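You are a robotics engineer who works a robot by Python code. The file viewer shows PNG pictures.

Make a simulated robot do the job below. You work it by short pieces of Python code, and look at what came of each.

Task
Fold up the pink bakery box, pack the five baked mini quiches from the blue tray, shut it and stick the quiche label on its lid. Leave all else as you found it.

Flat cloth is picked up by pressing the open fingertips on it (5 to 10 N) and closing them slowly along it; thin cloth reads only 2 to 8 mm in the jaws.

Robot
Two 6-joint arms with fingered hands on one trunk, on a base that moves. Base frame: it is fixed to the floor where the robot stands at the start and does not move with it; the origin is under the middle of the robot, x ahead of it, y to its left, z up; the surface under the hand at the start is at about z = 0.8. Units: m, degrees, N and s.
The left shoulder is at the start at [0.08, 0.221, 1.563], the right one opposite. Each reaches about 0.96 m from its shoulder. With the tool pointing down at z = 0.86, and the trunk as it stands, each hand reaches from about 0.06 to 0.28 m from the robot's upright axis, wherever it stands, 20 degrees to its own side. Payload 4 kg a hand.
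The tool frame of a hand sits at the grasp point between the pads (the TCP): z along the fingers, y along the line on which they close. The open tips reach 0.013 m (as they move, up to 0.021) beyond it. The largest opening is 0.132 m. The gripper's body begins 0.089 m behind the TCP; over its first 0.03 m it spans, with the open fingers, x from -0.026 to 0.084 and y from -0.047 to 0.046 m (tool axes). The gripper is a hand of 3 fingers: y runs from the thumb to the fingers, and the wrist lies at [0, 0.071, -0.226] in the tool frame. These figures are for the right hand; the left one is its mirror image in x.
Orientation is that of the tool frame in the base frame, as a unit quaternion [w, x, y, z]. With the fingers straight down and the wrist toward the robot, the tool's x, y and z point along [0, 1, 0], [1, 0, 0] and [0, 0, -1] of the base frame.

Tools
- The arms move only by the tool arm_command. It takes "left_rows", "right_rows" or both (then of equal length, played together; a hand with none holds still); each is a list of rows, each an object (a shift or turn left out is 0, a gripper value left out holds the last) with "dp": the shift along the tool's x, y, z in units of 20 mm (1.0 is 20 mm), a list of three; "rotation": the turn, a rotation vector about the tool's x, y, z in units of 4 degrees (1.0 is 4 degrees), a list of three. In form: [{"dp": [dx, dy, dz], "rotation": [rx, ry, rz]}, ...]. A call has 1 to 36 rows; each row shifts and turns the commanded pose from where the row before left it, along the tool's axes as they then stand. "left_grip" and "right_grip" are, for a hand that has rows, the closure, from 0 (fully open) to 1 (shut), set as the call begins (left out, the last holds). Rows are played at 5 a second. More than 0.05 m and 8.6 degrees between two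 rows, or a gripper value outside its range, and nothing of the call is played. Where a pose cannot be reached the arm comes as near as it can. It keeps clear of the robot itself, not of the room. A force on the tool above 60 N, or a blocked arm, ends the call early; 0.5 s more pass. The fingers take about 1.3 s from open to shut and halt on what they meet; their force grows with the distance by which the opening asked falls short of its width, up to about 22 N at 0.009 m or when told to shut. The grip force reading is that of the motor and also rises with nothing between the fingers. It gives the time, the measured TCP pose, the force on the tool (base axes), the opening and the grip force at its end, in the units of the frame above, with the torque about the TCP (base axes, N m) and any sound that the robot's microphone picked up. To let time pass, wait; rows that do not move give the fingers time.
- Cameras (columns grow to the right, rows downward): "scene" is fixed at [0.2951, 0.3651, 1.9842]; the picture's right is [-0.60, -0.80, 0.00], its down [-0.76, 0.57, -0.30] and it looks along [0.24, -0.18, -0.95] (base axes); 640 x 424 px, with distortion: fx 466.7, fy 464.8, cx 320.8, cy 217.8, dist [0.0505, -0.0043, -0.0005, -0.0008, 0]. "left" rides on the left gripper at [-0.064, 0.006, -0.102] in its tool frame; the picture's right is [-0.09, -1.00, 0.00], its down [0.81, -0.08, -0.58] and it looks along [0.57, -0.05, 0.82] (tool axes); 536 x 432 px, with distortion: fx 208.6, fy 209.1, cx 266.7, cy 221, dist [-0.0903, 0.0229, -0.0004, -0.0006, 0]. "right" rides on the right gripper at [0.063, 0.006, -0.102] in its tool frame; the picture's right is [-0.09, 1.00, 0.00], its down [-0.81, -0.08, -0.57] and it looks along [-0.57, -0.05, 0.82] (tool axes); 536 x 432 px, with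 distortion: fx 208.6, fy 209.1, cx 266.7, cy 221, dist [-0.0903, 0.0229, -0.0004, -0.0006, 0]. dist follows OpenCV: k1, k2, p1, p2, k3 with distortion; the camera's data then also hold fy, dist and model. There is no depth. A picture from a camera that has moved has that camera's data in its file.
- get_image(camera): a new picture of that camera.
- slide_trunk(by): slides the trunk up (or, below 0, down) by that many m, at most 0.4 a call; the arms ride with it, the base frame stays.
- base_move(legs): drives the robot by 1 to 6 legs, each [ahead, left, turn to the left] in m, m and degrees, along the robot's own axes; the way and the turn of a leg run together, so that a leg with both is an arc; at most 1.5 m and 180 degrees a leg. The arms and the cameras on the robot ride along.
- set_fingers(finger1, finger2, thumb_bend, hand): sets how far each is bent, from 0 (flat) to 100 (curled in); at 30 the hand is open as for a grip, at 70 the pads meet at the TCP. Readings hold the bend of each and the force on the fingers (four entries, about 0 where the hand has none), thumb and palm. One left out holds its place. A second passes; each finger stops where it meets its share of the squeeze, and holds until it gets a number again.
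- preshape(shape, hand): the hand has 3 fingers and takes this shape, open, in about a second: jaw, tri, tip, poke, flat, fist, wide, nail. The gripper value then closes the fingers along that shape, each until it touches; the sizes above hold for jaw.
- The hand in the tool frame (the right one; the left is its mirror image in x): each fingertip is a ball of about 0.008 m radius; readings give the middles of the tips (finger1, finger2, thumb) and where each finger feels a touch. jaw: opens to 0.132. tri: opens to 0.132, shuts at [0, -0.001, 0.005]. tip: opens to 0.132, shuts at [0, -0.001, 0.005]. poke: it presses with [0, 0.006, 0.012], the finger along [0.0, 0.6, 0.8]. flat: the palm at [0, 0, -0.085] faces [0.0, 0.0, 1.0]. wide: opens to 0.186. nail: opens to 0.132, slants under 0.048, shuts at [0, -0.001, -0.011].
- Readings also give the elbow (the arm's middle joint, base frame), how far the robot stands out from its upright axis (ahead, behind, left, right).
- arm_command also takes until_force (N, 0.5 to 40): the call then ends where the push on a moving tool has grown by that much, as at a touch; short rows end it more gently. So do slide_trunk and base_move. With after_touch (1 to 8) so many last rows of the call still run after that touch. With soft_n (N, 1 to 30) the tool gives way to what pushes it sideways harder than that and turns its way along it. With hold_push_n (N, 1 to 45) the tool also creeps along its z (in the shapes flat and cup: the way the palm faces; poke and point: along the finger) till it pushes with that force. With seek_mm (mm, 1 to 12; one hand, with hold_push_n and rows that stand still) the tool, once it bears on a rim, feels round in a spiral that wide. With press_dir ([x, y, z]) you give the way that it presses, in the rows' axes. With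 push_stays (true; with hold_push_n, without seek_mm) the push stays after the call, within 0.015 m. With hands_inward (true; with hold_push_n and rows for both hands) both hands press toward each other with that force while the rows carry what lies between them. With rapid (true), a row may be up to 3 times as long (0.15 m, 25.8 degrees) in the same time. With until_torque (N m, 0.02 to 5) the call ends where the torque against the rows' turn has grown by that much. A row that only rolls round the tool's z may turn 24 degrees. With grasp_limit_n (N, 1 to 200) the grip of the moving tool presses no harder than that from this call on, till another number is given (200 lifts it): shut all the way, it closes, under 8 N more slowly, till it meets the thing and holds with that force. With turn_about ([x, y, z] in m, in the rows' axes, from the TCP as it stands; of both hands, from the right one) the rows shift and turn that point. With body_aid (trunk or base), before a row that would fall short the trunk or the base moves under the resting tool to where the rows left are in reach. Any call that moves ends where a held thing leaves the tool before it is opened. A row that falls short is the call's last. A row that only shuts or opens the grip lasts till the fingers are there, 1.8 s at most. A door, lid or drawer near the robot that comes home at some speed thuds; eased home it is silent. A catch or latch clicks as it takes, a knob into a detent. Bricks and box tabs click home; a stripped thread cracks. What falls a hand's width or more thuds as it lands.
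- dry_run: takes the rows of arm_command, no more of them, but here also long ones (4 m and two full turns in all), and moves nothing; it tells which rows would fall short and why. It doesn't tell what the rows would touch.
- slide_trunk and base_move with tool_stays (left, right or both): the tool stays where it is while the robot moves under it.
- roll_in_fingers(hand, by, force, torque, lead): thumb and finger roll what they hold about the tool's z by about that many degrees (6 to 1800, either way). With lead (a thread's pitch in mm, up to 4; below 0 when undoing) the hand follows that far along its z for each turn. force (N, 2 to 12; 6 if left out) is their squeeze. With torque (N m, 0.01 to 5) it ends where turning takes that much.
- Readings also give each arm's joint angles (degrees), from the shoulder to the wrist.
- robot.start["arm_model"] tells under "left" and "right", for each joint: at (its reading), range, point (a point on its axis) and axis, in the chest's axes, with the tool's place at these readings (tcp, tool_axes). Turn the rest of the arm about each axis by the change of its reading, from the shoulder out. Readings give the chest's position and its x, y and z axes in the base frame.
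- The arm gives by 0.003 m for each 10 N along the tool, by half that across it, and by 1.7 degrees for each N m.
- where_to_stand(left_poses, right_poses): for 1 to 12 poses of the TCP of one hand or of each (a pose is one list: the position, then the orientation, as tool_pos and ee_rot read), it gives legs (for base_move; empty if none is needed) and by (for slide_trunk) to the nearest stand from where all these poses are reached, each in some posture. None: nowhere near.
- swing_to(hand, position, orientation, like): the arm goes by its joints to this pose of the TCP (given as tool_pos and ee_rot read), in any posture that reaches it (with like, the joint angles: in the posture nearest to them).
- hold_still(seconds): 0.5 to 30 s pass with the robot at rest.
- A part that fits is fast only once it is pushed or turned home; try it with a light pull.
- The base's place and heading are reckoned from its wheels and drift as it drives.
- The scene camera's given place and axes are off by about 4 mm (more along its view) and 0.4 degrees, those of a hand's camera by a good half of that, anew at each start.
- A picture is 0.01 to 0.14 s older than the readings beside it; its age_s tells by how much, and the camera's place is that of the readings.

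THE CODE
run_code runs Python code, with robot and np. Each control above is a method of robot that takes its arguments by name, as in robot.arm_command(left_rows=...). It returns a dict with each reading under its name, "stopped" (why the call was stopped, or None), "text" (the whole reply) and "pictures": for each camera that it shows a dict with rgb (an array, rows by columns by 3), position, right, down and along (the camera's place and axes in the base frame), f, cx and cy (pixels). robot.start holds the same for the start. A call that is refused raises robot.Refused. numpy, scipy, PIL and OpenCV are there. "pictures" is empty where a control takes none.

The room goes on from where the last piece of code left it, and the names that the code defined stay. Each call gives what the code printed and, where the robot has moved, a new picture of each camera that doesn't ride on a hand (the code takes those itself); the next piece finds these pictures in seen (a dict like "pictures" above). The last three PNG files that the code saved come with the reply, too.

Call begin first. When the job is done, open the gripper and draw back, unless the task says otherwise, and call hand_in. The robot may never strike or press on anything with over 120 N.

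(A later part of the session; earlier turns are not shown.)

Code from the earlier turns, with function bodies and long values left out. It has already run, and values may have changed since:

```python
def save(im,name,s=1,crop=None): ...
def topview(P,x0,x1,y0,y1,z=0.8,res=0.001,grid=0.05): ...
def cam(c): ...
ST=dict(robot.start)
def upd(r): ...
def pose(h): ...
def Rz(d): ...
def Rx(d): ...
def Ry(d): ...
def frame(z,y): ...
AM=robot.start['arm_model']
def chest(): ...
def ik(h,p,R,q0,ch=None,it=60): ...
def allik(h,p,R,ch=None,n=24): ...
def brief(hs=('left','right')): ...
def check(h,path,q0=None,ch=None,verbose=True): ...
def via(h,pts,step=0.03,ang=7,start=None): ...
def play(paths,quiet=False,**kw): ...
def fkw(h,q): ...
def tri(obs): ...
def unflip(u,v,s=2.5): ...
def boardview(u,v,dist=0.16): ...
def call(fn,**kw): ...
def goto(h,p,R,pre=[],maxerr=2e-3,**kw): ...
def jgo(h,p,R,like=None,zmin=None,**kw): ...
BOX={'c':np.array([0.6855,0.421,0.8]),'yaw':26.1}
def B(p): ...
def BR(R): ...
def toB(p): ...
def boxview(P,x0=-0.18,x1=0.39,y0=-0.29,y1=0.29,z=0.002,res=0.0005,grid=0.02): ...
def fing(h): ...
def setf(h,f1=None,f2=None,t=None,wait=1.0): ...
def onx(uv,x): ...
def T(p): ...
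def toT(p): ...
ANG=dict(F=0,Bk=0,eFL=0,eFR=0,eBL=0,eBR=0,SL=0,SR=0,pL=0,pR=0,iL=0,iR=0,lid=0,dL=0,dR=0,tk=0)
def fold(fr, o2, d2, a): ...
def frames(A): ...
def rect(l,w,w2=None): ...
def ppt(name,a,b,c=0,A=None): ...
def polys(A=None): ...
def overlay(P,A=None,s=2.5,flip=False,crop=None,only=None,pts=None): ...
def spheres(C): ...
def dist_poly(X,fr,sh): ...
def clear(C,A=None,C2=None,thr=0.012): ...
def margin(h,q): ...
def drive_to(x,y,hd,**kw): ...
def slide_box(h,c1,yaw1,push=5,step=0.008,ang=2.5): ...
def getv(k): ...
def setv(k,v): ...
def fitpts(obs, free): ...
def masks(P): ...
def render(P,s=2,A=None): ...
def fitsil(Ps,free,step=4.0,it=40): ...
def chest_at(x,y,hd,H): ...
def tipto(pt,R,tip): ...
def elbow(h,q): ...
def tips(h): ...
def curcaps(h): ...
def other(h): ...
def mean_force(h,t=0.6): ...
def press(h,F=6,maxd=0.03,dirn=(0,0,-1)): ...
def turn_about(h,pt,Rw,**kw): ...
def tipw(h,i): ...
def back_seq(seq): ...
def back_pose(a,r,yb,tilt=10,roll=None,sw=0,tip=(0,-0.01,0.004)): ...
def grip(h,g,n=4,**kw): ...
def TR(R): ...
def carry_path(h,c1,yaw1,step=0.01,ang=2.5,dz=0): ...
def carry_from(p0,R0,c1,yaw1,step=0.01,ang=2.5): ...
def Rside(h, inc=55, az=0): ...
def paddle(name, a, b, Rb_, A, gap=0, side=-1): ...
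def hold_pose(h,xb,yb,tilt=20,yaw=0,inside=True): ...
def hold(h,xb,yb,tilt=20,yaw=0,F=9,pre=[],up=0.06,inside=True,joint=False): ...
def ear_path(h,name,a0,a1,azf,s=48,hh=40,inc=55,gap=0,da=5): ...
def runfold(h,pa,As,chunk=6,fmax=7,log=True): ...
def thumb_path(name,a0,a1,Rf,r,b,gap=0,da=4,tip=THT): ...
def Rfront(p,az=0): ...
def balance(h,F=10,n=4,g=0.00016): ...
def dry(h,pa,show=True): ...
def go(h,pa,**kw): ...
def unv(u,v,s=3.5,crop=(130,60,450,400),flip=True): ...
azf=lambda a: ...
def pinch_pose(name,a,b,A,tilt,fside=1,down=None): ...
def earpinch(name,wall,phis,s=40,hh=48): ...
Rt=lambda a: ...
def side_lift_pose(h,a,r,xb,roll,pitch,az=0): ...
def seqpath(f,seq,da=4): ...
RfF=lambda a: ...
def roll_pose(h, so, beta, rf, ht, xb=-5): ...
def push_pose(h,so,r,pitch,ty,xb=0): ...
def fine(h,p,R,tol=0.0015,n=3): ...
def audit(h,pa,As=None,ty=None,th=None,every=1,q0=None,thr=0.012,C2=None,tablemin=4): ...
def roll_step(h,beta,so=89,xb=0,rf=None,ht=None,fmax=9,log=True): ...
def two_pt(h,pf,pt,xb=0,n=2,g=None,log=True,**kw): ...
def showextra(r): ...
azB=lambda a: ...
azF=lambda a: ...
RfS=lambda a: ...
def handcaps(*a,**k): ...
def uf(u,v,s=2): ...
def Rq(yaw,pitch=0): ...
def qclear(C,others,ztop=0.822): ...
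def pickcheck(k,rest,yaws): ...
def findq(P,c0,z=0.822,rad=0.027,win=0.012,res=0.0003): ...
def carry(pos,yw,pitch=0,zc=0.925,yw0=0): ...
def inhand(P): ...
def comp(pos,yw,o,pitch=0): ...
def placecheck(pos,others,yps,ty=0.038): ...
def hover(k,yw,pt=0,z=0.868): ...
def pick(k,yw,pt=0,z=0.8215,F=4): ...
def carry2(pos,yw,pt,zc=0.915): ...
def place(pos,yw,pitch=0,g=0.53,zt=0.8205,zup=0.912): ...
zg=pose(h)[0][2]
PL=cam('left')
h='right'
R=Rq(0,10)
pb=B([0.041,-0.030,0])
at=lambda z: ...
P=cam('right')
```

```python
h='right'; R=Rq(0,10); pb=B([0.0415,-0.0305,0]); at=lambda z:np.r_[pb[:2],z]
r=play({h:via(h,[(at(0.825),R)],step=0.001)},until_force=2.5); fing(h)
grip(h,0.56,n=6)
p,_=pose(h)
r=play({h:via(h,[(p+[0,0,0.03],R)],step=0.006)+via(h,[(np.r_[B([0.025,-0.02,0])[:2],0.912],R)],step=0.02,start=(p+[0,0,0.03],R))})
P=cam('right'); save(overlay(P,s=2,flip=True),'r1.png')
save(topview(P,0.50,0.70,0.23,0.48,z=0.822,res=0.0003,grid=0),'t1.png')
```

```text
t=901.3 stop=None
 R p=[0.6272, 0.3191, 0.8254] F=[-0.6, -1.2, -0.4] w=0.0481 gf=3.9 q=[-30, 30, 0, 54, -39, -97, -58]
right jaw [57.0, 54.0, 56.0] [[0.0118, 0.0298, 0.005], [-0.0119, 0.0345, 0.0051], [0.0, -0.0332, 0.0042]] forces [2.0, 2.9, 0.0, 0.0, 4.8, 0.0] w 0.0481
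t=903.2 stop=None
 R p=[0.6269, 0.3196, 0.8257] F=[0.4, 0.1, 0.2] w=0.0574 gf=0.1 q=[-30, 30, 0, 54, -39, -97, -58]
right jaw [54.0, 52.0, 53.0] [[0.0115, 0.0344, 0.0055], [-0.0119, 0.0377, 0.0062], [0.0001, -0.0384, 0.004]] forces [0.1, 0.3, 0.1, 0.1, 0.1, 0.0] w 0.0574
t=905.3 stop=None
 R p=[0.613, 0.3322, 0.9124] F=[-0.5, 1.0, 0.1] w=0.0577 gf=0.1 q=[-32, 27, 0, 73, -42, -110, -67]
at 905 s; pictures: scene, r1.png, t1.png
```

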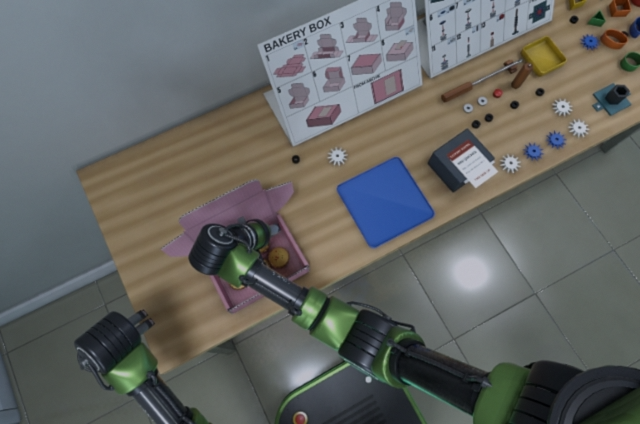

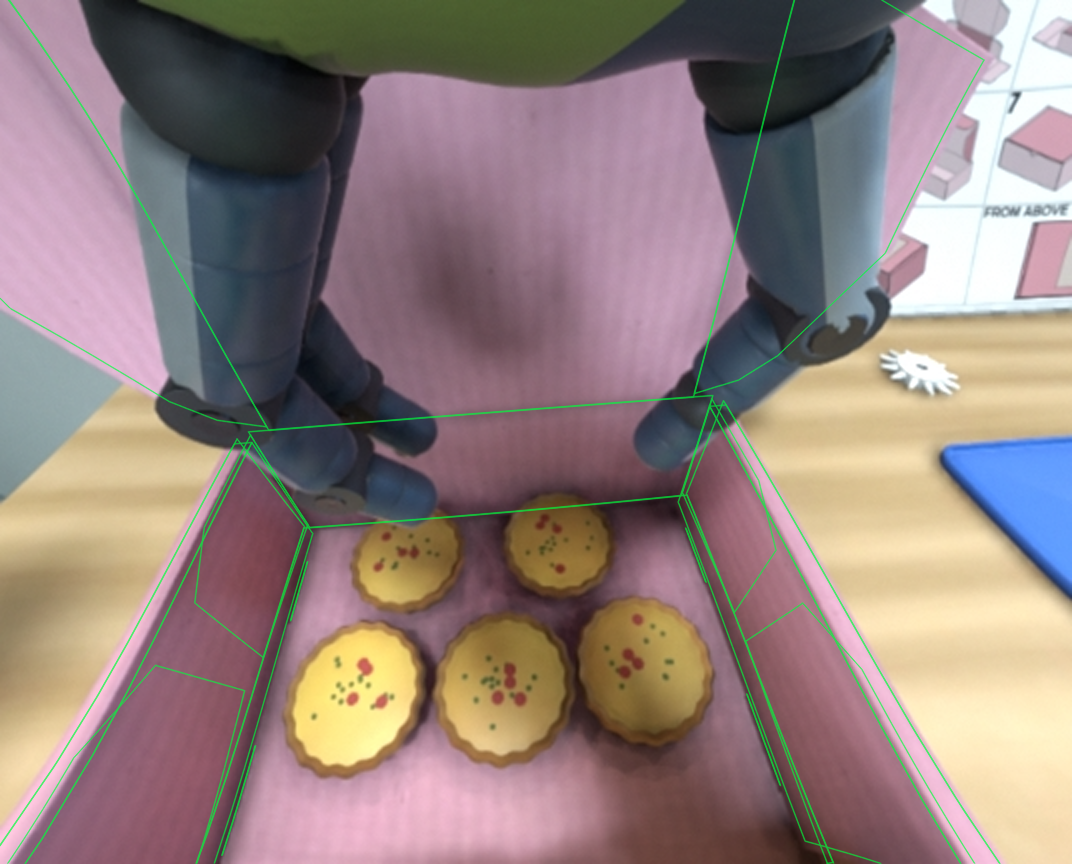

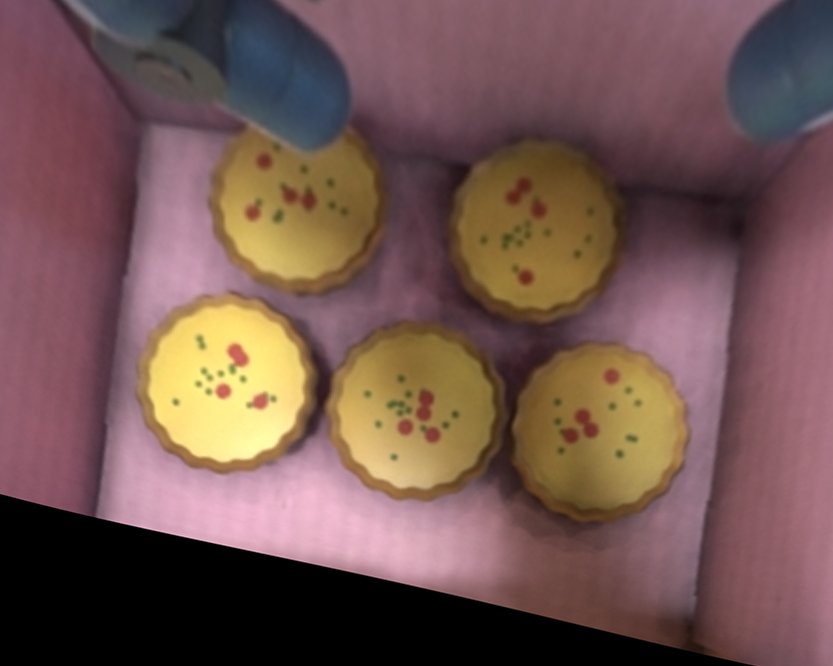

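```python
h='right'; p,R=pose(h)
pa=via(h,[(B([0.0,-0.03,0.12]),Rq(10,15)),(B([-0.06,-0.10,0.17]),Rq(15,38))]); print(audit(h,pa)); go(h,pa); grip(h,0,n=5,grasp_limit_n=200)
V1=cam('right'); save(overlay(V1,s=2.5,flip=True),'r1.png')
h='left'; RL=Rz(BOX['yaw']-15)@Ry(-38)@frame([0,0,-1],[0,-1,0])
pa=via(h,[(B([-0.06,0.17,0.17]),RL)]); print(audit(h,pa)); go(h,pa,left_grip=0.0); upd(robot.hold_still(seconds=0.5))
V2=cam('left'); save(overlay(V2,s=2.5,flip=True),'l1.png')
```

```text
check right err 0.0000 margin 7.6 [-31.  -7.   0. 120. -48. -88. -70.]
True
t=907.1 stop=None
 R p=[0.5185, 0.2616, 0.9704] F=[0.1, 0.4, -1.1] w=0.0577 gf=0.0 q=[-31, -8, 0, 121, -48, -88, -70]
t=908.9 stop=None
 R p=[0.5184, 0.2618, 0.9705] F=[0.0, 0.1, -0.4] w=0.1314 gf=0.1 q=[-31, -8, 0, 121, -48, -88, -70]
right jaw [30.0, 30.0, 30.0] [[0.0128, 0.0736, 0.0049], [-0.0118, 0.0744, 0.0053], [0.0002, -0.0746, 0.0045]] forces [0.0, 0.1, 0.1, 0.0, 0.1, 0.1] w 0.1314
check left err 0.0000 margin 14.5 [-15. -14.   0. 126. -41. -78. -79.]
True
t=910.5 stop=None
 L p=[0.5535, 0.5297, 0.9668] F=[-0.1, 0.2, -0.2] w=0.1309 gf=0.0 q=[-15, -14, 0, 126, -42, -79, -78]
at 911 s; pictures: scene, r1.png, l1.png
```

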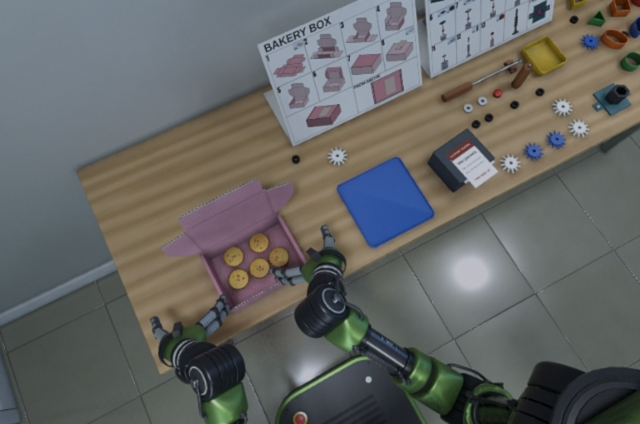

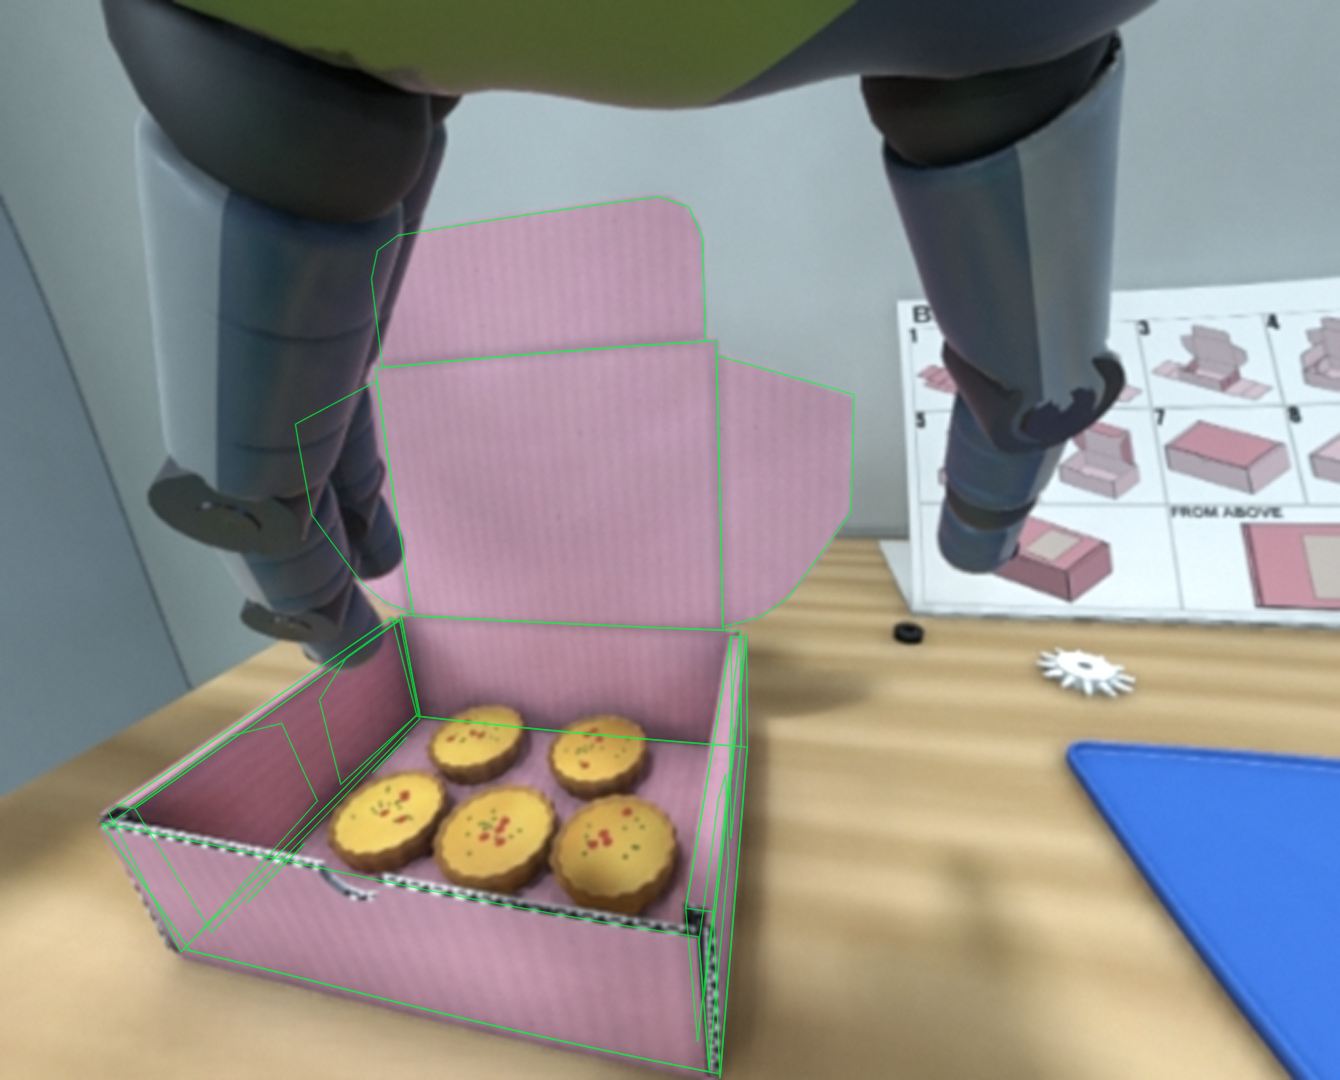

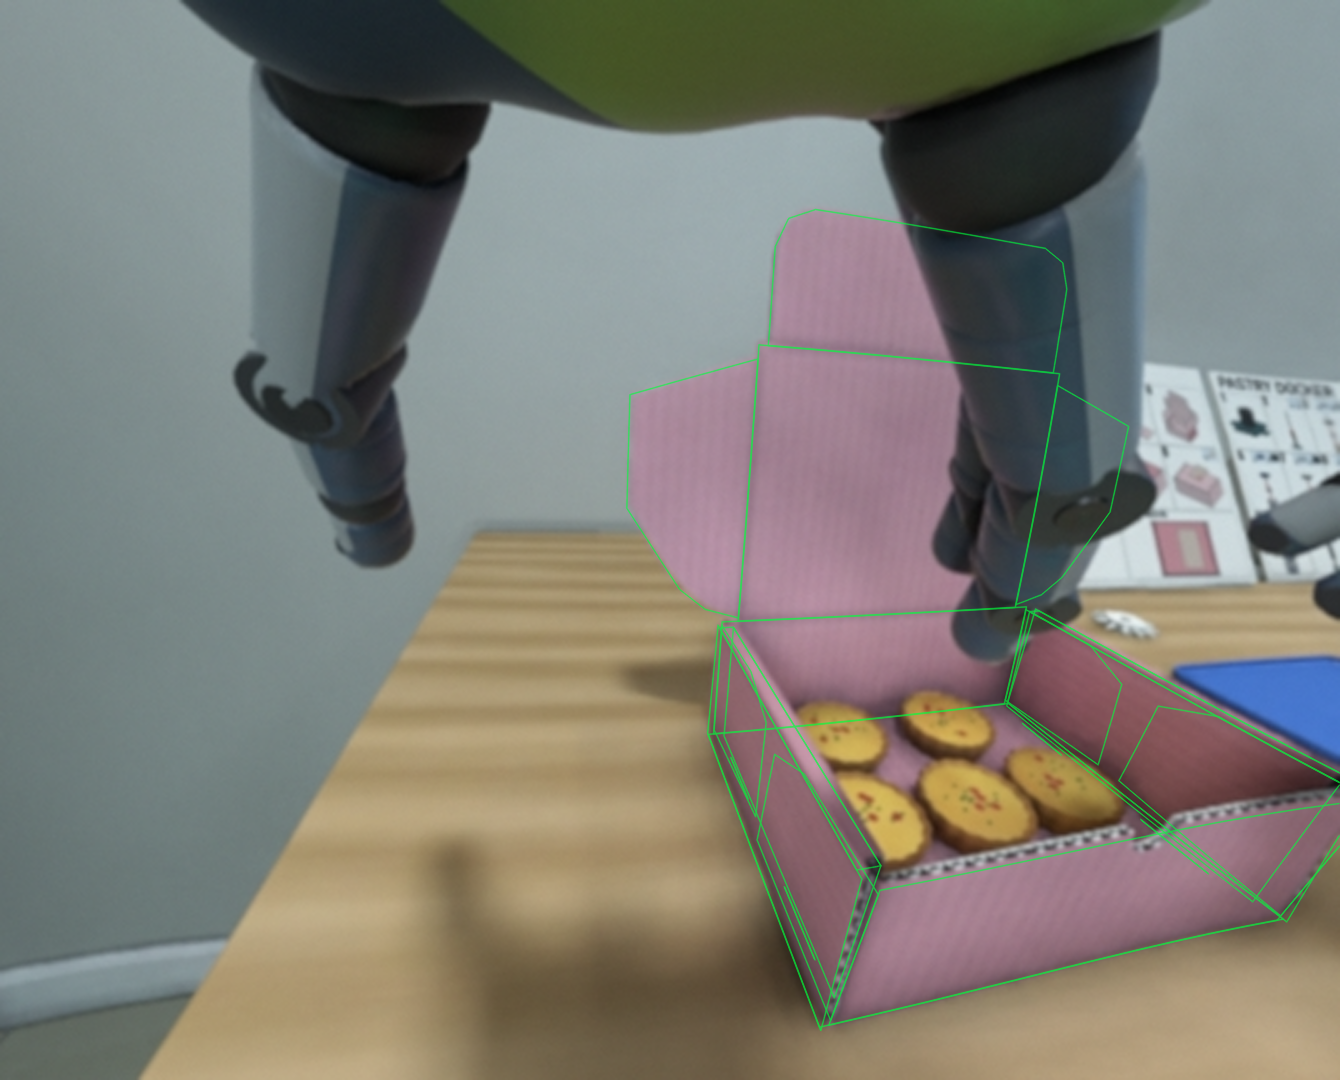

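```python
def flap_pose(k,A,a,b,pitch,fin,side=1,lag=0):
    o,e1,e2,n=frames(A)[k]; pr=np.radians(pitch)
    if lag:
        A2=dict(A); A2[k]-=lag; _,e1r,e2r,nr=frames(A2)[k]
    else: e1r,e2r,nr=e1,e2,n
    z=-(np.sin(pr)*e1r+np.cos(pr)*e2r*side); R=frame(z,fin*nr)
    return B((o+a*e1+b*e2)/1000-z*0.0045),BR(R)
def AA(**k): A=dict(ANG); A.update(k); return A
print(frames(ANG)['dR'],frames(ANG)['dL'],frames(ANG)['tk'])
cp0,cR0=chest()
def chs(dx,dy,dz): return (cp0+Rz(-8.4)@np.array([dx,dy,0])+[0,0,dz],cR0)
def scan(h,pa,ch):
    best=None
    for q in allik(h,*pa[0],ch=ch,n=8):
        w,m,Q=check(h,pa,q0=q,ch=ch,verbose=False)
        if w<2e-3 and (best is None or m>best[0]): best=(m,Q)
    return best
for pitch in (25,45,65,90):
  for fin in (1,-1):
    pa=[flap_pose('dR',AA(dR=t),50,108,pitch,fin) for t in range(0,126,10)]
    for d in ((0,0,0),(0,0,0.08),(-0.08,0,0),(-0.08,0,0.08),(0,0.1,0.05)):
        s=scan('right',pa,chs(*d))
        if s: print(pitch,fin,d,'m %.0f'%s[0],np.round(s[1][0]),np.round(s[1][-1]))
```

```text
(array([ 82.0922, -97.    ,  73.8222]), array([ 0., -1.,  0.]), array([0.0698, 0.    , 0.9976]), array([-0.9976,  0.    ,  0.0698])) (array([82.0922, 97.    , 73.8222]), array([0., 1., 0.]), array([0.0698, 0.    , 0.9976]), array([-0.9976,  0.    ,  0.0698])) (array([ 92.5557,   0.    , 223.4568]), array([0.0698, 0.    , 0.9976]), array([0., 1., 0.]), array([-0.9976,  0.    ,  0.0698]))
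90 1 (0, 0, 0) m 4 [ 15.  29.   0.  45. -86.  66. -13.] [ -43.   21.    0.   59.  -85. -111.    7.]
at 911 s; pictures: none, as the robot has not moved
```

```python
print(AM['right']['range'])
for pitch in (25,50,70):
  for fin in (1,-1):
    for d in ((0,0,0.08),(0,0,0.18),(-0.08,0,0.12)):
        out=[]
        for t in (0,40,80,120):
            s=allik('right',*flap_pose('dR',AA(dR=t),50,108,pitch,fin),ch=chs(*d),n=6)
            out.append([np.round(q[[0,1,3,4,5,6]]).astype(int).tolist() for q in s][:2])
        print(pitch,fin,d,out)
```

```text
[[-107.0, 107.0], [-66.0, 124.0], [0.0, 0.0], [2.0, 147.0], [-164.0, 164.0], [-115.0, 115.0], [-172.0, 172.0]]
25 1 (0, 0, 0.08) [[[0, 23, 76, -158, 63, 5]], [[-9, 12, 94, -16, -66, -122]], [[-23, 15, 89, -43, -92, -77]], []]
25 1 (0, 0, 0.18) [[[0, 25, 56, -152, 47, -5]], [[-9, 11, 77, -20, -50, -116]], [[-23, 15, 72, -43, -80, -65]], [[-29, 36, 37, -37, -102, -23], [-29, 36, 37, 143, 102, 157]]]
25 1 (-0.08, 0, 0.12) [[[0, 41, 39, -152, 46, -5]], [[-8, 24, 69, -17, -54, -119]], [[-20, 27, 64, -43, -81, -70]], []]
25 -1 (0, 0, 0.08) [[], [], [[-6, 13, 91, -138, 88, -98]], [[-20, 12, 93, 13, -64, 129]]]
25 -1 (0, 0, 0.18) [[], [[2, 32, 44, 41, -101, 29], [2, 32, 44, -139, 101, -151]], [[-6, 14, 74, -136, 76, -110]], [[-20, 12, 76, 16, -48, 124]]]
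25 -1 (-0.08, 0, 0.12) [[], [], [[-5, 27, 65, -136, 79, -108]], [[-17, 24, 68, -163, 53, -58], [-17, 24, 68, 17, -53, 122]]]
50 1 (0, 0, 0.08) [[[9, 24, 64, -127, 60, -5]], [[-2, 2, 96, 2, -42, -121]], [[-26, 2, 97, -52, -73, -53], [-26, 2, 97, 128, 73, 127]], [[-37, 24, 65, -57, -111, -19], [-37, 24, 65, 123, 111, 161]]]
50 1 (0, 0, 0.18) [[[9, 33, 32, -112, 48, -31]], [[-2, 4, 77, 4, -24, -123]], [[-26, 3, 78, -58, -63, -38], [-26, 3, 78, 122, 63, 142]], [[-37, 32, 35, -52, -98, 0]]]
50 1 (-0.08, 0, 0.12) [[], [[-2, 15, 73, 3, -31, -122]], [[-21, 14, 75, -54, -64, -48], [-21, 14, 75, 126, 64, 132]], [[-32, 50, 12, -54, -92, 1]]]
50 -1 (0, 0, 0.08) [[], [[9, 20, 70, 60, -108, 24], [9, 20, 70, -120, 108, -156]], [[-5, 0, 98, -130, 67, -121]], [[-28, 4, 94, -11, -42, 133]]]
50 -1 (0, 0, 0.18) [[], [[9, 26, 44, 56, -96, 6]], [[-5, 2, 79, -122, 57, -137]], [[-28, 5, 75, -17, -25, 140]]]
50 -1 (-0.08, 0, 0.12) [[], [[7, 44, 23, 56, -94, 4]], [[-4, 13, 75, -126, 61, -130]], [[-24, 16, 72, -7, -31, 128]]]
70 1 (0, 0, 0.08) [[[13, 29, 44, -102, 61, -19]], [[3, -2, 89, 36, -20, -141], [3, -2, 89, -144, 20, 39]], [[-28, -4, 92, -70, -60, -24], [-28, -4, 92, 110, 60, 156]], [[-41, 23, 55, -68, -108, 1]]]
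70 1 (0, 0, 0.18) [[], [[3, 3, 66, -83, 12, -24], [3, 3, 66, 97, -12, 156]], [[-28, 1, 69, -81, -55, -3]], []]
70 1 (-0.08, 0, 0.12) [[], [[2, 12, 65, 60, -13, -166], [2, 12, 65, -120, 13, 14]], [[-23, 9, 70, -75, -52, -16], [-23, 9, 70, 105, 52, 164]], []]
70 -1 (0, 0, 0.08) [[], [[13, 18, 62, 72, -103, 3]], [[-4, -6, 94, -111, 51, -152]], [[-34, 0, 87, -49, -26, 157]]]
70 -1 (0, 0, 0.18) [[], [], [], [[-34, 6, 63, -93, -19, -156], [-34, 6, 63, 87, 19, 24]]]
70 -1 (-0.08, 0, 0.12) [[], [], [[-3, 8, 71, -104, 49, -163]], []]
at 911 s; pictures: none, as the robot has not moved
```

```python
print(ST['trunk travel left (down, up)'])
def wall_pose(h,xb,zb=0.055,pitch=25,yw=105.5):
    s=1 if h=='left' else -1
    return B([xb,s*yw/1000,zb]),BR(Ry(-pitch)@frame([0,0,-1],[0,-s,0]))
res=[]
for pitch in (15,25,35):
  pa=[flap_pose('dR',AA(dR=t),50,108,pitch,1) for t in (10,25,45,65,85,100,112,124)]
  for dz in (0.10,0.14):
    for dx in (-0.04,0,0.04):
      for dy in (-0.08,0,0.08,0.16):
        ch=chs(dx,dy,dz)
        w,m,Q=check('right',pa,q0=[0,20,0,70,0,-60,-160],ch=ch,verbose=False)
        if w>2e-3: continue
        hs=[]
        for hp in (10,25,40):
            q,e=ik('left',*wall_pose('left',-0.02,pitch=hp),[-10,30,0,50,-30,-70,-70],ch); hs.append((hp,round(e,3),round(q[3])))
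        print(pitch,dx,dy,dz,'m %.0f'%m,np.round(Q[0]),np.round(Q[-1]),hs)
```

```text
[-0.679, 0.161]
15 -0.04 0 0.1 m 6 [  -5.   27.    0.   69.    3.  -58. -161.] [ -24.   50.    0.   28.  -31. -109.  -31.] [(10, np.float64(0.0), 55), (25, np.float64(0.0), 65), (40, np.float64(0.0), 67)]
15 -0.04 0.08 0.1 m 1 [   3.   27.    0.   69.    9.  -59. -171.] [ -18.   40.    0.   47.  -36. -112.  -42.] [(10, np.float64(0.0), 43), (25, np.float64(0.0), 55), (40, np.float64(0.0), 57)]
15 0 -0.08 0.1 m 2 [ -14.   23.    0.   76.   -4.  -60. -151.] [ -32.   51.    0.   25.  -27. -111.  -23.] [(10, np.float64(0.0), 71), (25, np.float64(0.0), 78), (40, np.float64(0.0), 79)]
15 -0.04 0.08 0.14 m 0 [   3.   28.    0.   61.   10.  -52. -172.] [ -18.   43.    0.   34.  -34. -104.  -36.] [(10, np.float64(0.001), 12), (25, np.float64(0.0), 40), (40, np.float64(0.0), 42)]
15 0 0 0.14 m 4 [  -5.   20.    0.   73.    3.  -55. -161.] [ -26.   40.    0.   39.  -31. -111.  -30.] [(10, np.float64(0.0), 55), (25, np.float64(0.0), 63), (40, np.float64(0.0), 63)]
15 0 0.08 0.14 m 0 [   4.   20.    0.   73.    9.  -56. -172.] [ -19.   32.    0.   53.  -36. -112.  -40.] [(10, np.float64(0.0), 42), (25, np.float64(0.0), 52), (40, np.float64(0.0), 53)]
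15 0.04 -0.08 0.14 m 2 [ -15.   16.    0.   79.   -5.  -57. -149.] [ -34.   42.    0.   35.  -26. -113.  -21.] [(10, np.float64(0.0), 70), (25, np.float64(0.0), 76), (40, np.float64(0.0), 75)]
25 -0.04 0 0.1 m 5 [  -1.   26.    0.   69.   15.  -55. -165.] [ -27.   43.    0.   39.  -38. -110.  -27.] [(10, np.float64(0.0), 55), (25, np.float64(0.0), 65), (40, np.float64(0.0), 67)]
25 0 -0.08 0.1 m 2 [ -10.   20.    0.   77.    7.  -56. -153.] [ -36.   46.    0.   34.  -34. -113.  -18.] [(10, np.float64(0.0), 71), (25, np.float64(0.0), 78), (40, np.float64(0.0), 79)]
25 -0.04 0 0.14 m 5 [  -1.   26.    0.   61.   16.  -48. -167.] [-27.  52.   0.  15. -36. -98. -17.] [(10, np.float64(0.0), 41), (25, np.float64(0.0), 53), (40, np.float64(0.0), 55)]
25 0 0 0.14 m 5 [  -1.   19.    0.   72.   15.  -52. -165.] [ -29.   36.    0.   45.  -37. -110.  -24.] [(10, np.float64(0.0), 55), (25, np.float64(0.0), 63), (40, np.float64(0.0), 63)]
25 0.04 -0.08 0.14 m 2 [ -11.   14.    0.   80.    7.  -52. -153.] [ -38.   39.    0.   40.  -32. -113.  -15.] [(10, np.float64(0.0), 70), (25, np.float64(0.0), 76), (40, np.float64(0.0), 75)]
35 -0.04 0 0.1 m 3 [   3.   25.    0.   67.   27.  -52. -169.] [ -30.   39.    0.   43.  -44. -109.  -20.] [(10, np.float64(0.0), 55), (25, np.float64(0.0), 65), (40, np.float64(0.0), 67)]
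35 0 -0.08 0.1 m 3 [  -6.   18.    0.   77.   19.  -51. -157.] [ -39.   43.    0.   36.  -40. -112.  -12.] [(10, np.float64(0.0), 71), (25, np.float64(0.0), 78), (40, np.float64(0.0), 79)]
35 0 0 0.1 m 0 [   3.   18.    0.   78.   26.  -55. -167.] [ -32.   31.    0.   58.  -45. -115.  -24.] [(10, np.float64(0.0), 66), (25, np.float64(0.0), 73), (40, np.float64(0.0), 74)]
35 0 0 0.14 m 0 [   3.   18.    0.   70.   29.  -49. -172.] [ -32.   33.    0.   47.  -43. -109.  -17.] [(10, np.float64(0.0), 55), (25, np.float64(0.0), 63), (40, np.float64(0.0), 63)]
35 0.04 -0.08 0.14 m 3 [  -7.   12.    0.   79.   20.  -47. -158.] [ -41.   37.    0.   40.  -38. -112.   -8.] [(10, np.float64(0.0), 70), (25, np.float64(0.0), 76), (40, np.float64(0.0), 75)]
35 0.04 0 0.14 m 1 [   3.   12.    0.   80.   28.  -51. -170.] [ -35.   25.    0.   60.  -43. -114.  -19.] [(10, np.float64(0.0), 64), (25, np.float64(0.0), 70), (40, np.float64(0.0), 70)]
at 911 s; pictures: none, as the robot has not moved
```

```python
for pitch in (20,35,50,65):
  for fin in (-1,1):
    As=[AA(tk=t,dR=88,dL=88) for t in (0,15,30,45,60,75,90,105)]
    pa=[flap_pose('tk',A,52,-70,pitch,fin,side=-1) for A in As]
    for d in ((0,0,0.14),(0,0,0),(0,-0.1,0.07),(0,0.1,0.07),(-0.08,0,0.07),(0.05,0,0.14)):
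        s=scan('right',pa,chs(*d))
        if s: print(pitch,fin,d,'m %.0f'%s[0],np.round(s[1][0]),np.round(s[1][-1]))
    print('   clear',[{k:v for k,v in clear(handcaps('right',*pa[i],0.009),As[i],thr=0.01).items() if k!='tk'} for i in (0,5,6,7)])
```

```text
clear [{}, {'dR': ('thb', 7)}, {'dR': ('thb', -10)}, {'dR': ('thb', -10)}]
20 1 (0, 0, 0) m 13 [   5.   24.    0.   82. -120.   64.   19.] [   6.   21.    0.   47.  -48.  102. -123.]
   clear [{}, {'dR': ('f1b', 2)}, {'dR': ('f1b', -10)}, {'dR': ('f2b', -10)}]
   clear [{}, {}, {'dR': ('thb', -4)}, {'dR': ('thb', -10)}]
35 1 (0, 0, 0) m 26 [   2.   26.    0.   88. -136.   71.   22.] [   3.   11.    0.   60.  -40.   89. -132.]
35 1 (0, -0.1, 0.07) m 15 [  -9.   25.    0.   78. -139.   56.   22.] [ -11.   25.    0.   23.  -35.  100. -155.]
   clear [{}, {'dR': ('f1b', 6)}, {'dR': ('f1b', -9)}, {'dR': ('f1b', -10)}]
   clear [{}, {}, {'dR': ('thb', 4)}, {'dR': ('thb', -3)}]
50 1 (0, 0, 0) m 13 [  -2.   29.    0.   91. -151.   78.   23.] [  -3.    4.    0.   68.  -29.   78. -147.]
50 1 (0, -0.1, 0.07) m 5 [ -13.   28.    0.   81. -156.   63.   26.] [ -18.   17.    0.   36.  -20.   90. -167.]
50 1 (0, 0.1, 0.07) m 15 [   8.   26.    0.   83. -143.   74.    8.] [  12.   14.    0.   40.  -36.  100. -145.]
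   clear [{}, {}, {'dR': ('f1b', -7)}, {'dR': ('f1b', -10)}]
   clear [{}, {}, {}, {'dR': ('thb', 6)}]
65 1 (0, 0.1, 0.07) m 6 [   3.   27.    0.   87. -158.   78.    8.] [   5.    7.    0.   49.  -23.   90. -158.]
   clear [{}, {}, {'dR': ('f1b', 0)}, {'dR': ('f1b', -6)}]
at 911 s; pictures: none, as the robot has not moved
```

```python
r=call('slide_trunk',by=0.14)
def wall_pose(h,xb,zb=0.055,pitch=25,yw=105.5,out=10):
    s=1 if h=='left' else -1
    return B([xb,s*yw/1000,zb]),BR(Ry(-pitch)@Rx(-s*out)@frame([0,0,-1],[0,-s,0]))
h='left'; p,R=wall_pose(h,-0.025); print(np.round(BR(np.eye(3)).T@R,2))
grip(h,0.72,n=5)
pa=via(h,[(p-R[:,2]*0.02+[0,0,0.06],R)]); print(audit(h,pa)); go(h,pa); fine(h,*pa[-1])
PL=cam('left'); save(overlay(PL,s=2,flip=True,pts=np.array([p])),'l1.png')
PR=cam('right'); save(overlay(PR,s=2,flip=True,pts=np.array([p])),'r1.png')
```

```text
t=913.2 stop=None
 L p=[0.5529, 0.5305, 1.1079] F=[0.9, -0.5, -0.8] w=0.1309 gf=0.1 q=[-15, -14, 0, 126, -42, -79, -79]
 R p=[0.5167, 0.2615, 1.1103] F=[-0.2, -0.3, 0.7] w=0.1314 gf=0.1 q=[-31, -8, 0, 121, -48, -88, -70]
 base [0.0302, 0.4222, -8.4] chest [0.0317, 0.4232, 1.5652]
[[ 0.91 -0.07  0.42]
 [-0.   -0.98 -0.17]
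 [ 0.42  0.16 -0.89]]
t=915.9 stop=None
 L p=[0.5532, 0.5297, 1.1079] F=[-0.2, -0.1, 0.2] w=0.0390 gf=0.0 q=[-15, -14, 0, 126, -42, -79, -79]
left jaw [59.0, 59.0, 58.0] [[-0.0122, 0.027, 0.0053], [0.0119, 0.0271, 0.0055], [-0.0005, -0.028, 0.0039]] forces [0.1, 0.0, 0.0, 0.0, 0.0, 0.1] w 0.039
check left err 0.0000 margin 26.0 [-20.  -1.   0.  89. -37. -80. -58.]
True
t=917.9 stop=None
 L p=[0.573, 0.4668, 0.9343] F=[-0.6, -0.7, 0.1] w=0.0390 gf=0.1 q=[-20, -1, 0, 90, -38, -80, -58]
 fine err [ 0.1 -1.2 -1.4]
at 920 s; pictures: scene, l1.png, r1.png
```

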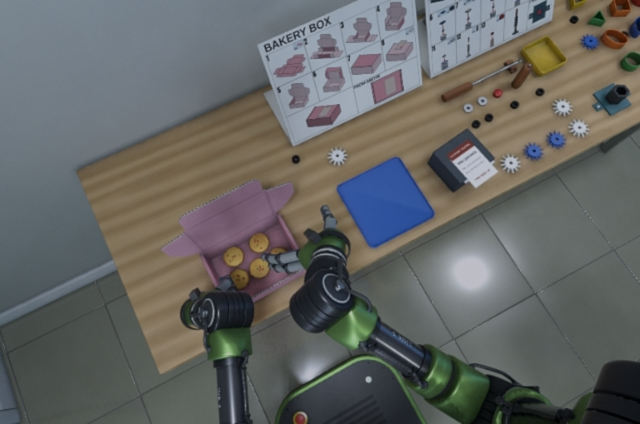

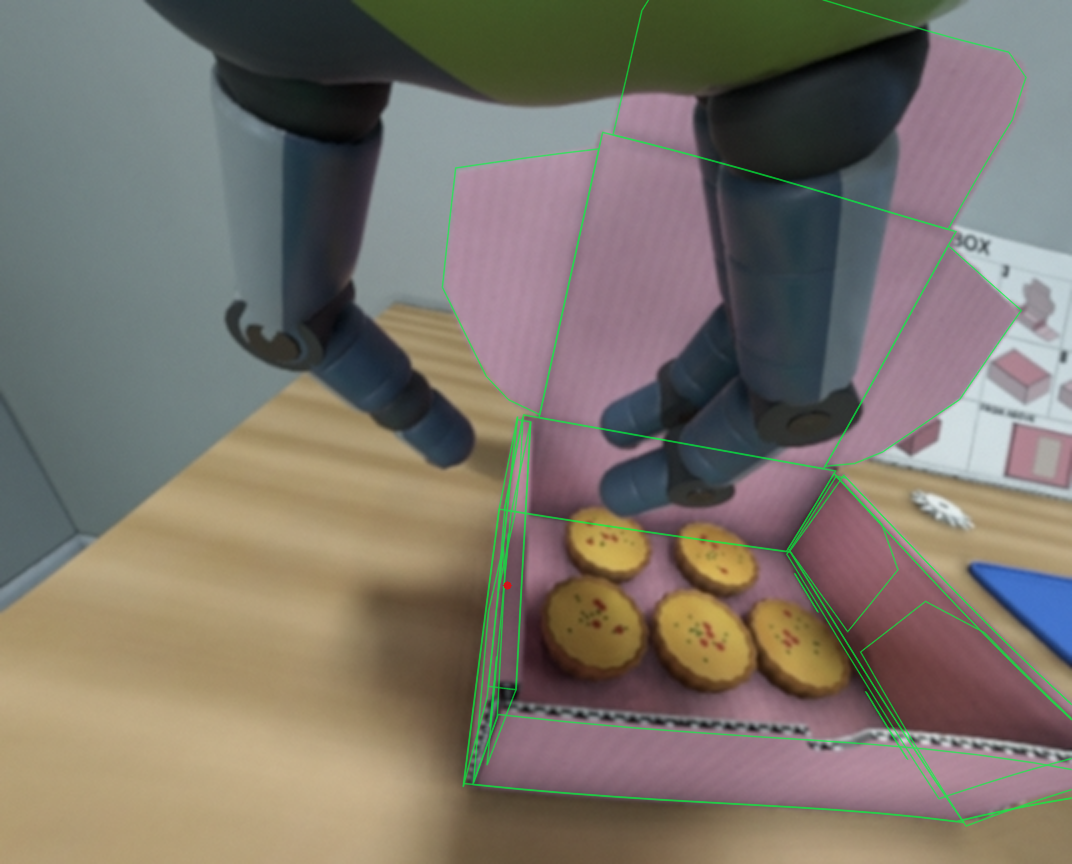

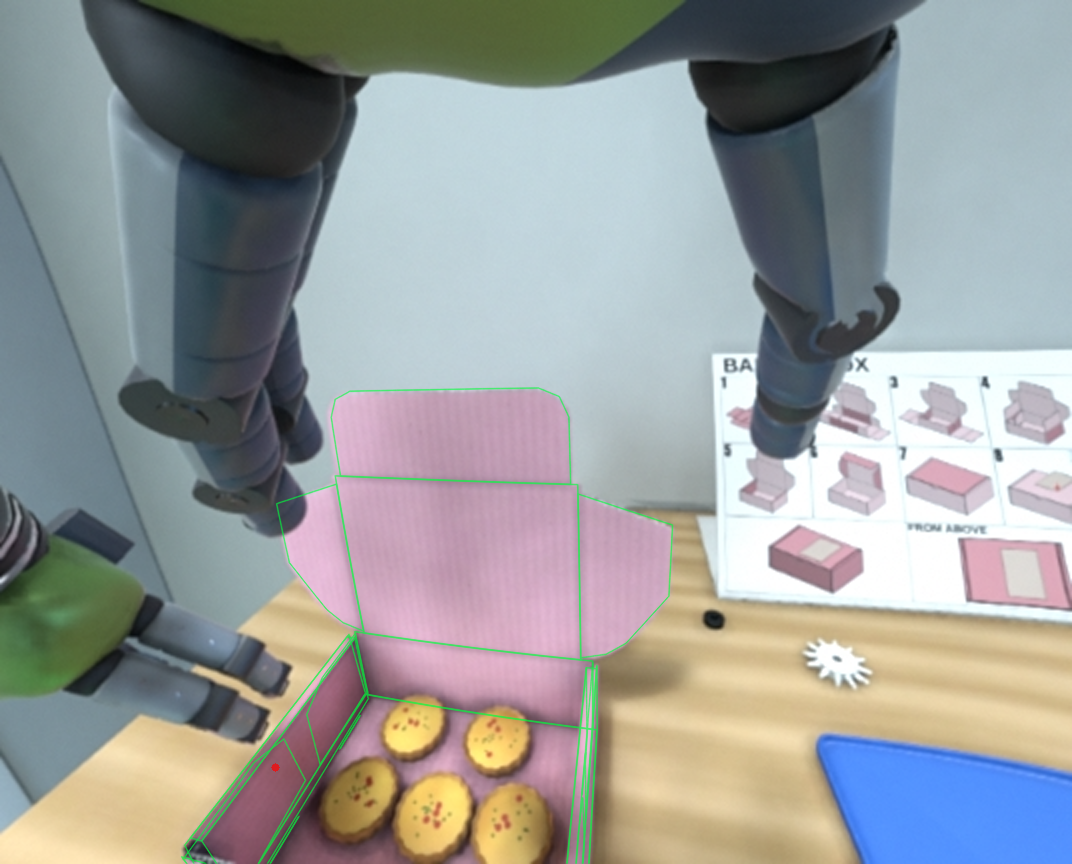

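```python
h='left'; p,R=wall_pose(h,-0.025)
pa=via(h,[(p+[0,0,0.035],R),(p,R)],step=0.01); print(audit(h,pa)); r=go(h,pa,until_force=3); fine(h,p,R)
grip(h,0.86,n=3,grasp_limit_n=15); r=grip(h,1.0,n=7,grasp_limit_n=15)
h='right'; grip(h,0.70,n=5)
FA,FB,FP=49,108,24
p0,R0=flap_pose('dR',AA(dR=0),FA,FB,FP,1,lag=-10)
pre=p0-R0[:,2]*0.06
pa=via(h,[(B([0.0,-0.18,0.28]),Rq(45,30)),(pre,R0)]); print(audit(h,pa)); go(h,pa); fine(h,pre,R0)
PR=cam('right'); save(overlay(PR,s=2,flip=True,pts=np.array([p0])),'r1.png')
PL=cam('left'); save(overlay(PL,s=2,flip=True,pts=np.array([p0])),'l1.png')
```

```text
check left err 0.0002 margin 36.4 [-20.   4.   0.  71. -40. -69. -49.]
True
t=923.5 stop=None
 L p=[0.5789, 0.4647, 0.8565] F=[0.3, 0.5, -0.7] w=0.0390 gf=0.0 q=[-20, 3, 0, 72, -40, -69, -49]
 fine err [ 0.8  0.6 -0.8]
t=926.8 stop=None
 L p=[0.5796, 0.4637, 0.8541] F=[0.2, -0.8, -0.7] w=0.0177 gf=0.0 q=[-20, 3, 0, 72, -39, -69, -49]
left jaw [64.0, 65.0, 65.0] [[-0.0122, 0.0172, 0.005], [0.0118, 0.0169, 0.0049], [-0.0001, -0.0186, 0.0042]] forces [0.1, 0.0, 0.1, 0.0, 0.1, 0.1] w 0.0177
t=929.0 stop=None
 L p=[0.5797, 0.4637, 0.8538] F=[-0.6, -0.1, -0.5] w=0.0067 gf=14.9 q=[-20, 4, 0, 72, -40, -69, -49]
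left jaw [68.0, 68.0, 68.0] [[-0.0121, 0.0119, 0.0058], [0.0114, 0.0115, 0.0047], [0.0001, -0.0113, 0.0041]] forces [6.9, 6.6, 0.1, 0.0, 13.7, 0.0] w 0.0067
t=932.1 stop=None
 R p=[0.5168, 0.2618, 1.1109] F=[0.6, 0.3, -0.2] w=0.0387 gf=0.0 q=[-31, -8, 0, 121, -48, -89, -70]
right jaw [58.0, 58.0, 58.0] [[0.0115, 0.0279, 0.0055], [-0.0119, 0.0282, 0.0049], [0.0001, -0.0297, 0.0043]] forces [0.0, 0.0, 0.1, 0.0, 0.1, 0.1] w 0.0387
check right err 0.0000 margin 6.5 [   1.   20.    0.   80.   15.  -61. -166.]
True
t=934.8 stop=None
 R p=[0.656, 0.174, 1.0409] F=[0.1, 0.2, 0.0] w=0.0387 gf=0.0 q=[1, 20, 0, 82, 15, -62, -166]
 fine err [-0.4  0.9  0.2]
at 935 s; pictures: scene, r1.png, l1.png
```

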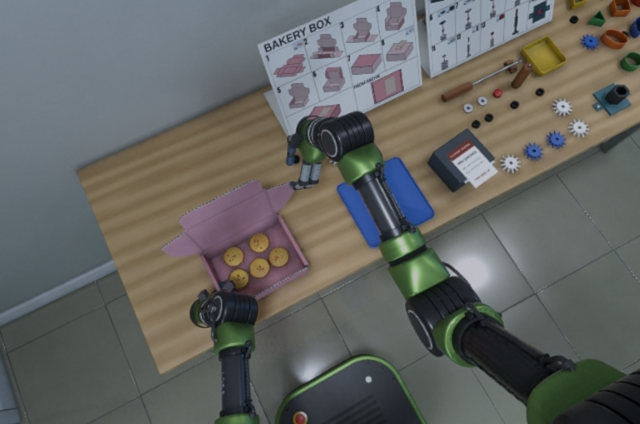

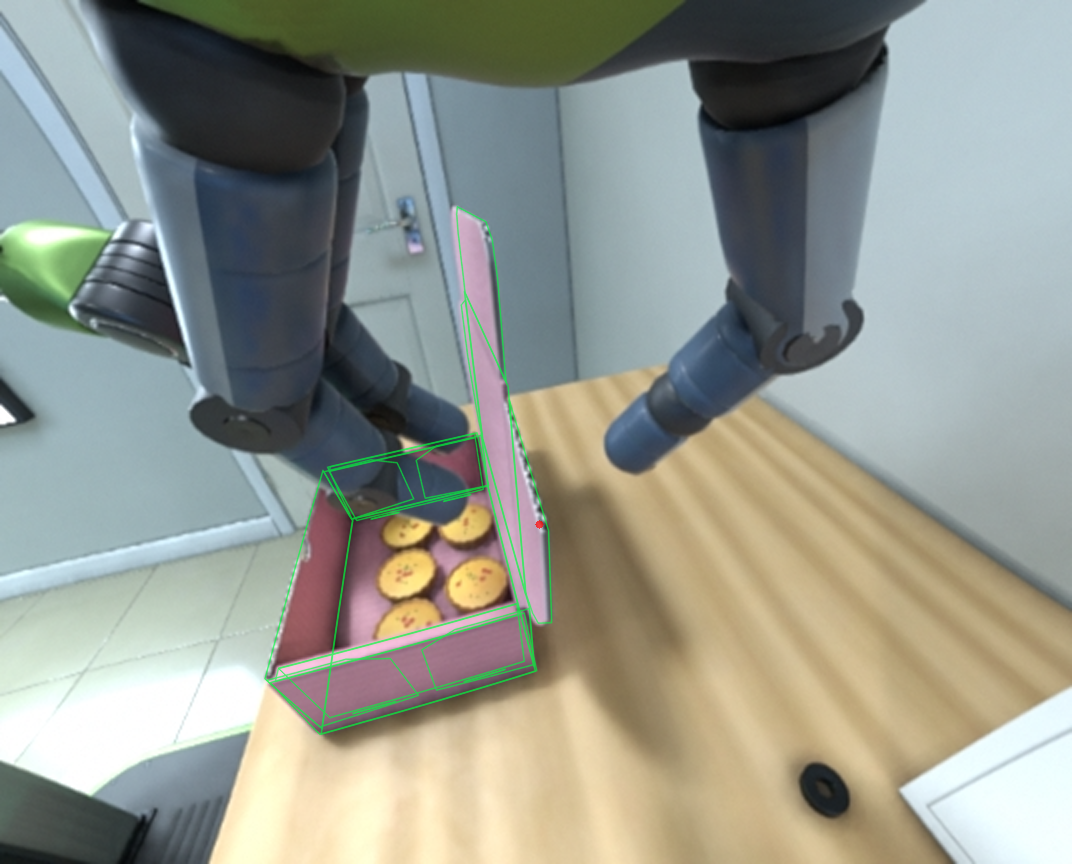

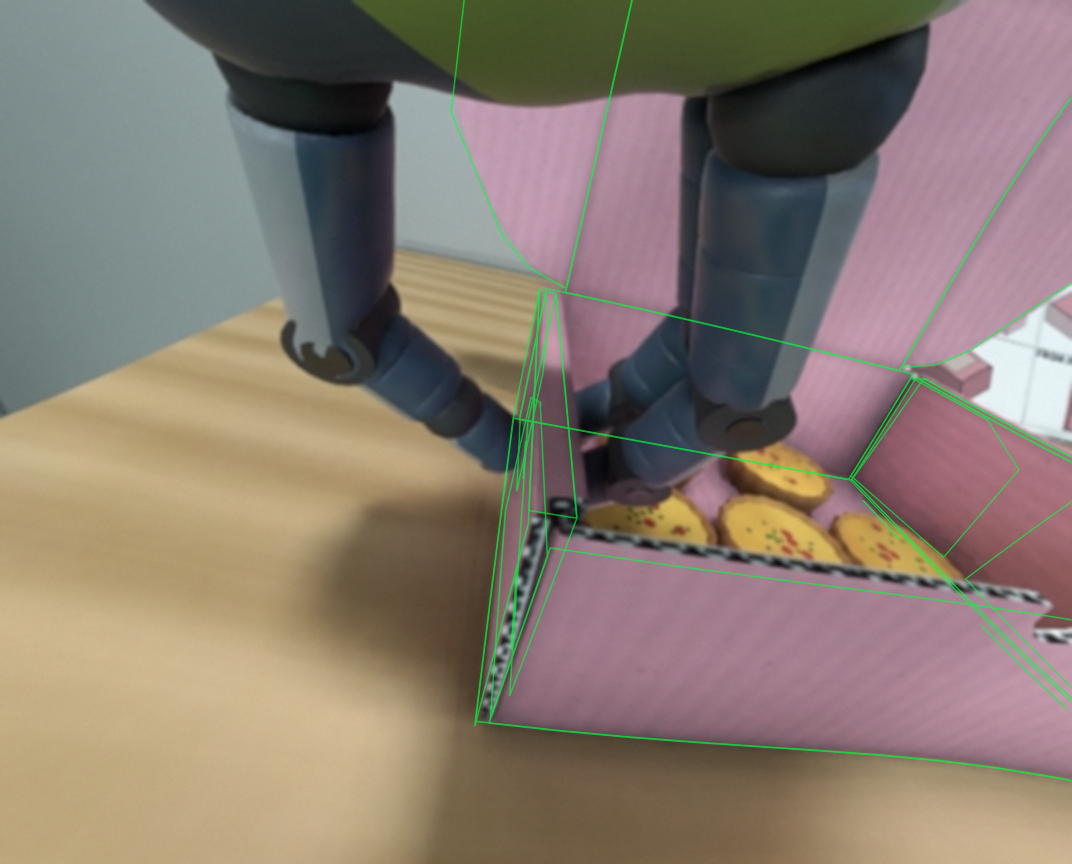

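```python
FA=46
h='right'; p0,R0=flap_pose('dR',AA(dR=0),FA,FB,FP,1,lag=-10)
r=play({h:via(h,[(p0,R0)],step=0.012)},until_force=3); fine(h,p0,R0)
grip(h,0.9,n=3); grip(h,1.0,n=4,grasp_limit_n=200)
press('left',F=10,maxd=0.008)
def dpath(k,ths): return [flap_pose(k,AA(**{k:t}),FA,FB,FP,1,lag=-max(0,10-t*0.5)) for t in ths],[AA(**{k:t}) for t in ths]
pa,As=dpath('dR',np.arange(4,125,4)); print(audit(h,pa,As,every=3)); print(dry(h,pa))
r=play({h:pa[:15]}); brief(); fing(h); print(ST['right_torque'])
PR=cam('right'); save(overlay(PR,As[14],s=2,flip=True),'r1.png')
```

```text
t=937.9 stop=None
 R p=[0.6613, 0.2006, 0.9854] F=[-0.7, -0.3, -0.1] w=0.0387 gf=0.0 q=[-2, 20, 0, 72, 14, -52, -165]
 fine err [ 1.   0.7 -0.3]
t=939.1 stop=None
 R p=[0.6612, 0.2007, 0.9854] F=[0.0, -0.3, -1.3] w=0.0138 gf=0.1 q=[-2, 20, 0, 72, 14, -52, -165]
right jaw [66.0, 67.0, 66.0] [[0.0124, 0.0136, 0.0049], [-0.0115, 0.0144, 0.0053], [-0.0005, -0.0155, 0.0046]] forces [0.0, 0.1, 0.0, 0.0, 0.0, 0.0] w 0.0138
t=941.2 stop=None
 R p=[0.662, 0.2001, 0.9853] F=[-0.5, 1.4, -0.5] w=0.0025 gf=21.7 q=[-2, 20, 0, 72, 14, -52, -165]
right jaw [71.0, 70.0, 69.0] [[0.012, 0.0049, 0.0043], [-0.012, 0.0089, 0.005], [0.0003, -0.0079, 0.0035]] forces [8.8, 10.8, 0.0, 0.0, 18.8, 0.1] w 0.0025
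  !! stopped in row 3 (left hand): the force on the tool changed by as much as was asked; the commanded pose now lies on the row's line, as far along as the tool got
t=948.1 stop=None
 L p=[0.5806, 0.4635, 0.8525] F=[-0.1, -0.7, 9.0] w=0.0077 gf=15.7 q=[-20, 4, 0, 71, -40, -69, -49]
 B: [-0.0237  0.1062  0.0525] [8.1, 8.1, 0.0, 0.1, 16.7, 0.0]
check right err 0.0000 margin 4.5 [ -29.   36.    0.   45.  -37. -111.  -25.]
   0 {'dR': ('f2tip', -4)}
   3 {'dR': ('f2tip', -3)}
   6 {'dR': ('f1tip', -3)}
   15 {'dR': ('f2tip', -3)}
   18 {'dR': ('f1tip', -3)}
   24 {'dR': ('f2tip', -3)}
   27 {'dR': ('f1tip', -3)}
   30 {'tk': ('f2a', 12), 'dR': ('f2tip', -3)}
True
True
t=951.6 stop=None
 R p=[0.6226, 0.2291, 0.9889] F=[-0.4, -2.0, 0.7] w=0.0018 gf=22.6 q=[-17, 11, 0, 85, -34, -70, -92]
t=951.6 stop=None
 L p=[0.5805, 0.4635, 0.8523] F=[1.5, 1.4, 10.5] w=0.0077 gf=14.5 q=[-20, 4, 0, 71, -40, -69, -49]
 R p=[0.6226, 0.2291, 0.9889] F=[-0.4, -2.0, 0.7] w=0.0018 gf=22.6 q=[-17, 11, 0, 85, -34, -70, -92]
right jaw [71.0, 71.0, 69.0] [[0.012, 0.0049, 0.0043], [-0.0122, 0.0074, 0.0048], [0.0003, -0.0079, 0.0035]] forces [8.6, 10.3, 0.0, 0.0, 20.9, 0.0] w 0.0018
[0.0, 0.03, 0.02]
at 952 s; pictures: scene, r1.png
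```

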